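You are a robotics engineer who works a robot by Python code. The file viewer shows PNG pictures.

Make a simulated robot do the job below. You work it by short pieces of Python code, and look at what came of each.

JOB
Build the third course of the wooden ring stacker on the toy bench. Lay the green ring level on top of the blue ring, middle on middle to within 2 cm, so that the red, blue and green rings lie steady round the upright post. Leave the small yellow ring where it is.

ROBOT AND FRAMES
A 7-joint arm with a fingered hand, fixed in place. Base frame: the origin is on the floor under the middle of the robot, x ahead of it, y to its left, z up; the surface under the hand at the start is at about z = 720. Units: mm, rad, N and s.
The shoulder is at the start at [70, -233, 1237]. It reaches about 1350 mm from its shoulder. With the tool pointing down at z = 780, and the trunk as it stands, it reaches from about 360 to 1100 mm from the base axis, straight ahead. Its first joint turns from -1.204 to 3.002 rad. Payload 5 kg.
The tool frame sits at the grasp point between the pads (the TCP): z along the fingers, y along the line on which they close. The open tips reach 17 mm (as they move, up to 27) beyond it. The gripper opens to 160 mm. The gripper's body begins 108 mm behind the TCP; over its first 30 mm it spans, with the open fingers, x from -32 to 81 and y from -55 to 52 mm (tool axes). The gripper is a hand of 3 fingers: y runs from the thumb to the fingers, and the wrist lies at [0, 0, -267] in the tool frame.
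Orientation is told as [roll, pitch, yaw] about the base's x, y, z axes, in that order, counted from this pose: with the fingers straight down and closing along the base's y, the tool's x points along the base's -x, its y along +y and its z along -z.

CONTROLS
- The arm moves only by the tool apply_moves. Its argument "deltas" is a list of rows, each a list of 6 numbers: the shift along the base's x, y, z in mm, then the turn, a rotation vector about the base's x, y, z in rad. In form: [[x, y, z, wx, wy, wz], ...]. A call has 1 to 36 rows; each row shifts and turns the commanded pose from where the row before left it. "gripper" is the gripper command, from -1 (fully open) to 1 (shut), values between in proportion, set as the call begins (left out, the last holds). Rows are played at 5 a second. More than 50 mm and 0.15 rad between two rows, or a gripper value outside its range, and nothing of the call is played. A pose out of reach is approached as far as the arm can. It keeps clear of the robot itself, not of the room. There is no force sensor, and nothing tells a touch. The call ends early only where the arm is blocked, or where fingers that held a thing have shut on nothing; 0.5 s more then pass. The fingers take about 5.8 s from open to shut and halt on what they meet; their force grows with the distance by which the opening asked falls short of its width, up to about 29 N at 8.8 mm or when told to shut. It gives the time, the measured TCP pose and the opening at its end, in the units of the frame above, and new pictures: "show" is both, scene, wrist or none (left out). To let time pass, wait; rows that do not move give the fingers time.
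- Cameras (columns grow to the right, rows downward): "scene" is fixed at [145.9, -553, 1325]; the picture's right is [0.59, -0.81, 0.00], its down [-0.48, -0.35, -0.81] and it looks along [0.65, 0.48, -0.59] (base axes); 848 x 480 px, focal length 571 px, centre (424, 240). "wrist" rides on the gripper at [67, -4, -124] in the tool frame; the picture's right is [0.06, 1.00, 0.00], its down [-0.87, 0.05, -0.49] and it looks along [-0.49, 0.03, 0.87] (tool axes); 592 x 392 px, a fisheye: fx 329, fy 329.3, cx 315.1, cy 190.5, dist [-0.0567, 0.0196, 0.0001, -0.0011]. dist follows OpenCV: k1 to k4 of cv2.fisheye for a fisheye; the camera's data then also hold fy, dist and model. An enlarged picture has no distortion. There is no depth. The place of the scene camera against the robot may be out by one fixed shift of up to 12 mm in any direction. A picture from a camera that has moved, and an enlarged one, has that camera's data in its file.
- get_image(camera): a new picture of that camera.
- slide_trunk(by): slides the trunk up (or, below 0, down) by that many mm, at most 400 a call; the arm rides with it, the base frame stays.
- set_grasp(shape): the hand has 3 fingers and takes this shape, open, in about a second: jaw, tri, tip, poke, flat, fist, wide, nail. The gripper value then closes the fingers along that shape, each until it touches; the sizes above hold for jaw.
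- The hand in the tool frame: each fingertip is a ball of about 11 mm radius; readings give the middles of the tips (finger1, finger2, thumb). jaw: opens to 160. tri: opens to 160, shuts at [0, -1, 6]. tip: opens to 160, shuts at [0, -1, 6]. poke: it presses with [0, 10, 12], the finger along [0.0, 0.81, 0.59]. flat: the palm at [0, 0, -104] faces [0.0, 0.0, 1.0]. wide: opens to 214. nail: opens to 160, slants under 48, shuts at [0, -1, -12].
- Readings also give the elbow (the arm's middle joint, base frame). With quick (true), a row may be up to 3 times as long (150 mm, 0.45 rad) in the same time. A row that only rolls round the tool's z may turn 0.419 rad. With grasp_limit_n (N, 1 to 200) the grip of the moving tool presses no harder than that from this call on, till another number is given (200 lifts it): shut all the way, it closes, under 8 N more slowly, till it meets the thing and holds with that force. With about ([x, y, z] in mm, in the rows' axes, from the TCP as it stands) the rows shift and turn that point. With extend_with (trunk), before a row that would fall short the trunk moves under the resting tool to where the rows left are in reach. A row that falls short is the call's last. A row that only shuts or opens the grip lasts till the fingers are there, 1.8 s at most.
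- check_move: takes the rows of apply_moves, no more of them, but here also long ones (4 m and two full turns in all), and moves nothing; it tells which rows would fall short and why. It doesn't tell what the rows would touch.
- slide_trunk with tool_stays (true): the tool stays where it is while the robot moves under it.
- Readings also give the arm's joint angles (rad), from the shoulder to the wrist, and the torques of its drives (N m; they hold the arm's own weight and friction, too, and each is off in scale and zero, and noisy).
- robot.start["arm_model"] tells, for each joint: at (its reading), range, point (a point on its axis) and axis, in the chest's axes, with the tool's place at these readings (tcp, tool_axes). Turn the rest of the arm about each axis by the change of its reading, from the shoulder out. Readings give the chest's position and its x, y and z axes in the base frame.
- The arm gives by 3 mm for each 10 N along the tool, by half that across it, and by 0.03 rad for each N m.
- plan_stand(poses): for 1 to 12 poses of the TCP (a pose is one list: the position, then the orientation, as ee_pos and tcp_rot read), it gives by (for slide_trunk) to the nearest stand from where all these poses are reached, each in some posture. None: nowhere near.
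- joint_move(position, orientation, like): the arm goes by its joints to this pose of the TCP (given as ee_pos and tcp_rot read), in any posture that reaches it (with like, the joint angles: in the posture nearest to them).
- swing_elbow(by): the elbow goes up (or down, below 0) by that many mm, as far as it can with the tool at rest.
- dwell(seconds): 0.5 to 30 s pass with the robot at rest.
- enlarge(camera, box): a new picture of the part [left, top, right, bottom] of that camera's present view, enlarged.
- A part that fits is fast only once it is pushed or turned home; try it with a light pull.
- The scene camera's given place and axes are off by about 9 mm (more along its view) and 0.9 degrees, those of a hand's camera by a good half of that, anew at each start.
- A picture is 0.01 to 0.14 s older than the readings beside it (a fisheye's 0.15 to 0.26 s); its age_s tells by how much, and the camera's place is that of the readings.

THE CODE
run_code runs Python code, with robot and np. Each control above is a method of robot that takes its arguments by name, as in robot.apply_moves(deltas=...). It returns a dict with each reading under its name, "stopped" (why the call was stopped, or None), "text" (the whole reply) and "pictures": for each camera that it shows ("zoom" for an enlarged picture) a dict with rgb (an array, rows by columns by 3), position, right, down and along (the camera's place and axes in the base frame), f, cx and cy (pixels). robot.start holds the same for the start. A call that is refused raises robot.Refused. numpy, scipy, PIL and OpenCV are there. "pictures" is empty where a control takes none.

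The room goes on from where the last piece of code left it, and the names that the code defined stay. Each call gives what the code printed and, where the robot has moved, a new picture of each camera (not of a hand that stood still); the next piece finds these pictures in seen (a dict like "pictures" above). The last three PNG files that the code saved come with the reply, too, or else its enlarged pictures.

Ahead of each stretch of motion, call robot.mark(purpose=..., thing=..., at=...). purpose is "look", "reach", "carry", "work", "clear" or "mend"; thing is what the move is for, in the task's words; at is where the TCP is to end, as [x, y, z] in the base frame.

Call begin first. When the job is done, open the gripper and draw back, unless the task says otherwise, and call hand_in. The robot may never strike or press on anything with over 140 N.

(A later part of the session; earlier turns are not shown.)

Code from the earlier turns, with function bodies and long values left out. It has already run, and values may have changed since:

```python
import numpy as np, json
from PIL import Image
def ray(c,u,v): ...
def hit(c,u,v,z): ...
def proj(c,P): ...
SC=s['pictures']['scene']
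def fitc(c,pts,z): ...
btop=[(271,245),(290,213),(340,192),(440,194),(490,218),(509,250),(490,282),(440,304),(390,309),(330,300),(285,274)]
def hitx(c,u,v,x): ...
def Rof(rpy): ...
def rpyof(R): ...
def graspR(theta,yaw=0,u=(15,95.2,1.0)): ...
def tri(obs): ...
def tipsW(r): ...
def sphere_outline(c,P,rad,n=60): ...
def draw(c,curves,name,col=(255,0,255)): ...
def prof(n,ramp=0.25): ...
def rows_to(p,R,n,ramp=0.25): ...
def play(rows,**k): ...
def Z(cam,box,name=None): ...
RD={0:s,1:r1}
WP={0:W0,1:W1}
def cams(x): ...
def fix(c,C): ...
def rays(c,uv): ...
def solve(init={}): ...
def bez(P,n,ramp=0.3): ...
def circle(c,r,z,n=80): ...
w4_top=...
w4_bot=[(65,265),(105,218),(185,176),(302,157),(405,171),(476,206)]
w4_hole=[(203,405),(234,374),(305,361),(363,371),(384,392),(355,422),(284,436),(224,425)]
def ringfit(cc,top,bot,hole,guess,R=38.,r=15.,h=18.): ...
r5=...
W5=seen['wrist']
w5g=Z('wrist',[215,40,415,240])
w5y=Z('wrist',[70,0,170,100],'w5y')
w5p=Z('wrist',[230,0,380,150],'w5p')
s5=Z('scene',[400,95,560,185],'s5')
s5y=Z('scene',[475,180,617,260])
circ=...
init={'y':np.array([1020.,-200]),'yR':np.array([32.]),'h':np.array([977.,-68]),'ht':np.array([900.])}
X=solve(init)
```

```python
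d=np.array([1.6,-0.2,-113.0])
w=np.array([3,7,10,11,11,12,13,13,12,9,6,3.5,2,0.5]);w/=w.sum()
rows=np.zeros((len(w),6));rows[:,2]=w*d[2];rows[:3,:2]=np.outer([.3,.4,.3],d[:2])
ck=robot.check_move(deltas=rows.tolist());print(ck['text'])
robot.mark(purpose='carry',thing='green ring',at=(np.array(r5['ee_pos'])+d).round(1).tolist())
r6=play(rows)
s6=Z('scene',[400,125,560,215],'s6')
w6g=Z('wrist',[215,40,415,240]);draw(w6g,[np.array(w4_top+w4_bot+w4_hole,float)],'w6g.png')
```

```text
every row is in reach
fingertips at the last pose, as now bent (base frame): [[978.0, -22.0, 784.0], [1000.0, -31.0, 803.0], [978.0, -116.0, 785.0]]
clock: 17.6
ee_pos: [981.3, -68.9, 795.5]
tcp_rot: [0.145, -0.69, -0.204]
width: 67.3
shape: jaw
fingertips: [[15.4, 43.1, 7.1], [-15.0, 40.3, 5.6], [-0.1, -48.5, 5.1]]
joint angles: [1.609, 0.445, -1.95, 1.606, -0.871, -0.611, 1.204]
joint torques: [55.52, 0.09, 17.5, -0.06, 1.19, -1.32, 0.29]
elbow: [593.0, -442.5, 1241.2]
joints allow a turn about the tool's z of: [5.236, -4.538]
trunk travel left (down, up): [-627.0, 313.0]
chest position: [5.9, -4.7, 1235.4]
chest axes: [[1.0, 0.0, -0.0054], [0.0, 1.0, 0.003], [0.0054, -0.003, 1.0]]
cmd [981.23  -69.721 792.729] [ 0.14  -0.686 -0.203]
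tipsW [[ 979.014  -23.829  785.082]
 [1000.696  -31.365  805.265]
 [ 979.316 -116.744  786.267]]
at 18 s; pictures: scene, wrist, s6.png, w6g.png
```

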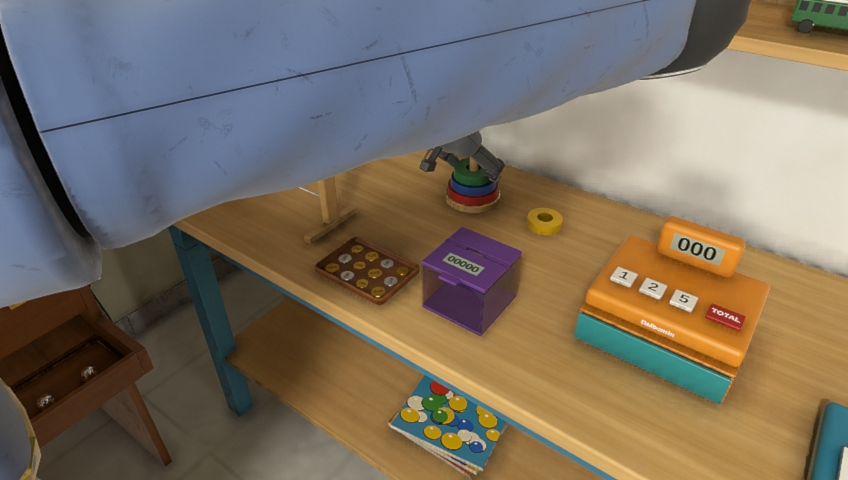

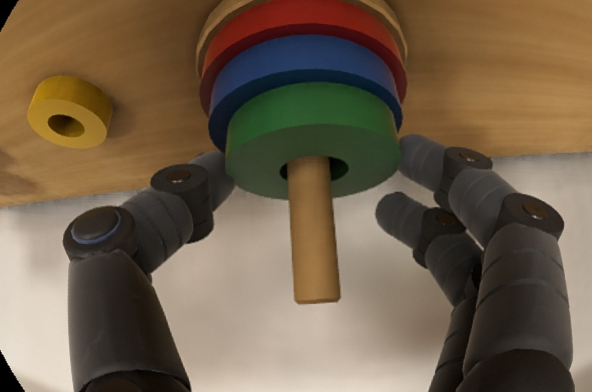

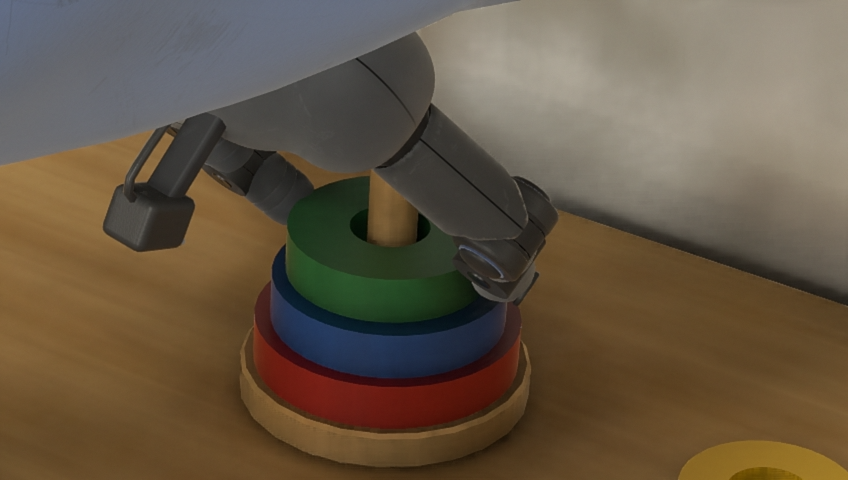

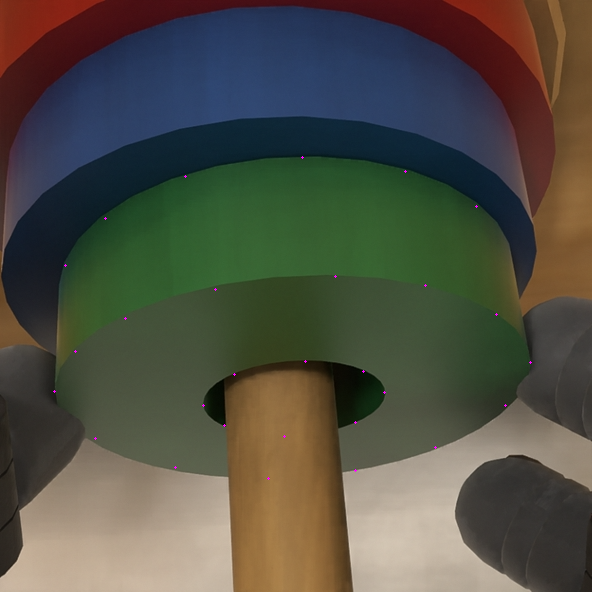

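```python
W6=seen['wrist'];RD[6]=r6;WP[6]=W6
circ+=[(6,w6g,'b','bt','bR',[(2,270),(25,222),(70,181),(130,149),(210,124),(300,116),(390,127),(460,155),(510,195),(536,250)]),
       (6,w6g,'k','kt','gR',[(u+.5,v-.5) for u,v in w4_top]),(6,w6g,'k','kt','gr',[(u+.5,v-.5) for u,v in w4_hole]),
       ('S',s6,'k','kt','gR',[(287,224),(310,193),(360,177),(310,258),(380,279),(440,274)])]
init.update(k=np.array([979.,-69]),kt=np.array([789.]))
import io,contextlib
with contextlib.redirect_stdout(io.StringIO()): X=solve(init)
print({k:X[k] for k in ('k','kt','b','bt','p','gt','zt')},'gap',X['kt']-X['bt']-(X['gt']-X['zt']))
```

```text
{'k': array([978.41 , -68.601]), 'kt': array([788.66]), 'b': array([977.07 , -70.747]), 'bt': array([770.257]), 'p': array([977.605, -69.867]), 'gt': array([737.978]), 'zt': array([719.598])} gap [0.024]
at 18 s; pictures: none, as the robot has not moved
```

```python
d=np.array([-180,0,125.])
robot.mark(purpose='clear',thing='green ring',at=(np.array(r6['ee_pos'])+d).round(1).tolist())
r7=play([[0]*6],gripper=1-2*104/160)
if r7['width']>92:
    rows=bez([[0,0,0],[-45,0,55],d],11,0.45)
    ck=robot.check_move(deltas=rows.tolist());print(ck['text'])
    if ck['text'].startswith('every row'): r8=play(rows)
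s8=Z('scene',[420,130,540,220],'s8')
```

```text
clock: 19.0
ee_pos: [981.1, -69.0, 795.5]
tcp_rot: [0.145, -0.69, -0.204]
width: 102.4
shape: jaw
fingertips: [[14.6, 63.3, 6.2], [-14.9, 61.7, 5.5], [-0.6, -63.7, 5.4]]
joint angles: [1.609, 0.445, -1.95, 1.606, -0.871, -0.611, 1.204]
joint torques: [55.15, -0.08, 17.29, -0.21, 1.07, -1.1, 0.08]
elbow: [593.0, -442.5, 1241.2]
joints allow a turn about the tool's z of: [5.236, -4.538]
trunk travel left (down, up): [-627.0, 313.0]
chest position: [5.8, -4.7, 1235.4]
chest axes: [[1.0, 0.0, -0.0053], [0.0, 1.0, 0.003], [0.0053, -0.003, 1.0]]
cmd [981.23  -69.721 792.729] [ 0.14  -0.686 -0.203]
tipsW [[ 981.067   -4.116  788.529]
 [1002.718  -10.315  807.663]
 [ 978.01  -131.93   784.662]]
every row is in reach
fingertips at the last pose, as now bent (base frame): [[800.0, -4.0, 912.0], [823.0, -9.0, 931.0], [797.0, -130.0, 909.0]]
clock: 21.4
ee_pos: [800.6, -69.8, 918.6]
tcp_rot: [0.147, -0.691, -0.203]
width: 102.5
shape: jaw
fingertips: [[14.6, 63.3, 6.2], [-14.9, 61.7, 5.5], [-0.6, -63.7, 5.4]]
joint angles: [1.789, 0.517, -1.894, 2.094, -1.264, -0.648, 1.695]
joint torques: [47.56, -1.61, 16.05, -0.68, 0.01, -1.33, 0.23]
elbow: [566.7, -480.4, 1334.0]
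joints allow a turn about the tool's z of: [1.396, -4.887]
trunk travel left (down, up): [-627.0, 313.0]
chest position: [5.3, -3.4, 1235.7]
chest axes: [[1.0, 0.0, -0.0046], [0.0, 1.0, 0.0032], [0.0046, -0.0032, 1.0]]
cmd [801.23  -69.721 917.729] [ 0.14  -0.686 -0.203]
tipsW [[ 800.428   -4.907  911.714]
 [ 822.069  -11.082  930.867]
 [ 797.667 -132.723  907.676]]
at 21 s; pictures: scene, wrist, s8.png
```

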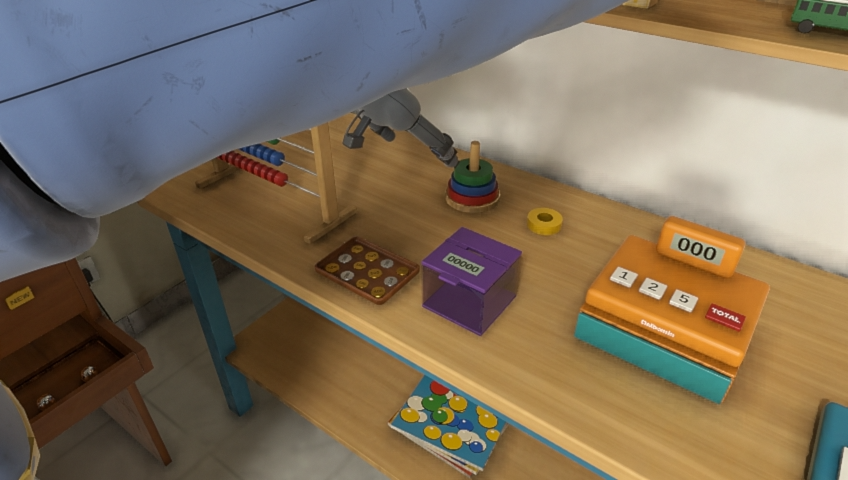

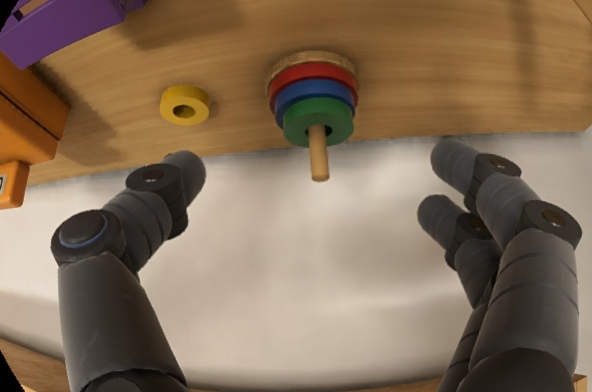

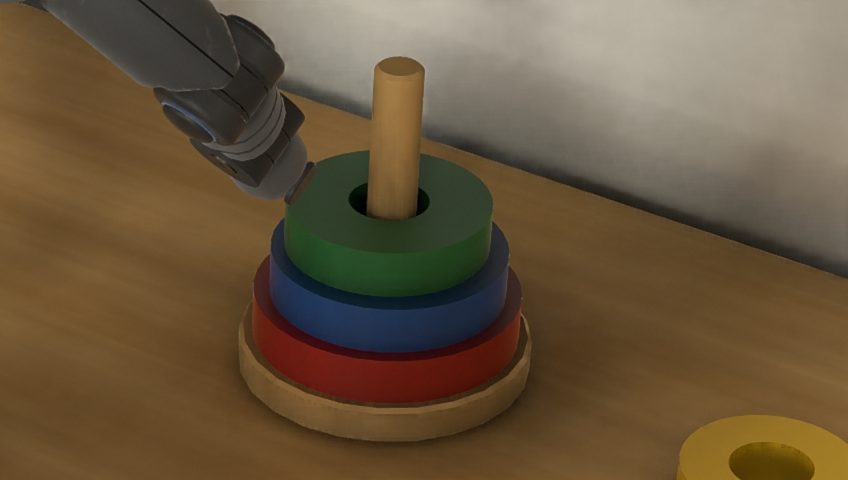

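```python
C=cams(X);cc=fix(s8,C['S'])
print('green',fitc(cc,[(330,157),(440,158),(475,175),(493,203),(470,233),(390,252),(320,239),(288,212)],X['bt'][0]+18.2)[0],'blue',fitc(cc,btop[:1]+btop[5:],X['bt'][0])[0])
w8=Z('wrist',[235,35,395,195],'w8')
Image.fromarray(((seen['scene']['rgb'].astype(int)+SC['rgb'])//2).astype('uint8')).save('blend.png')
```

```text
green [978.4 -68.   37.9] blue [976.8 -70.5  43.8]
at 21 s; pictures: w8.png, blend.png
```

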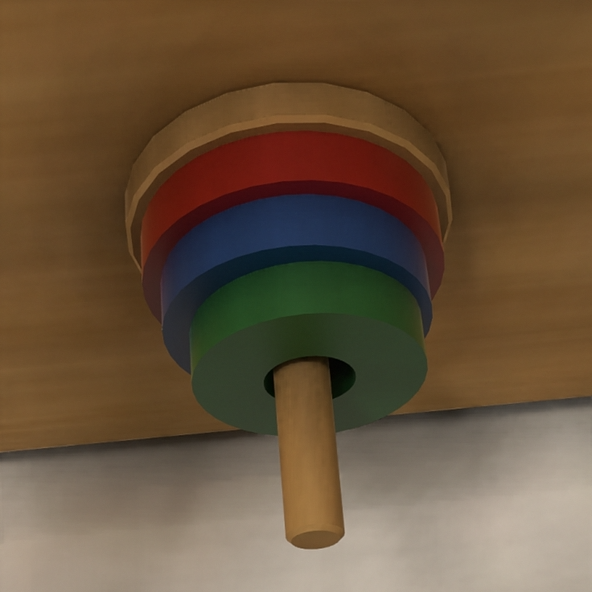

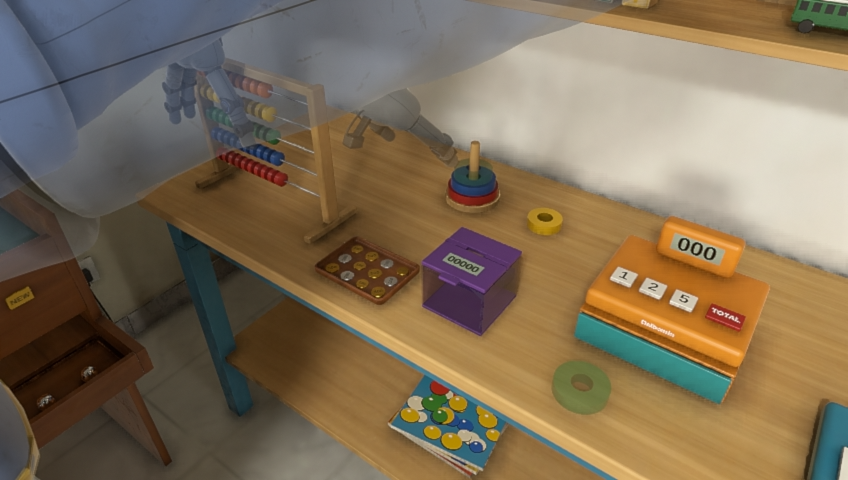

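Request:
hand_in()

```text
Handed in.
```

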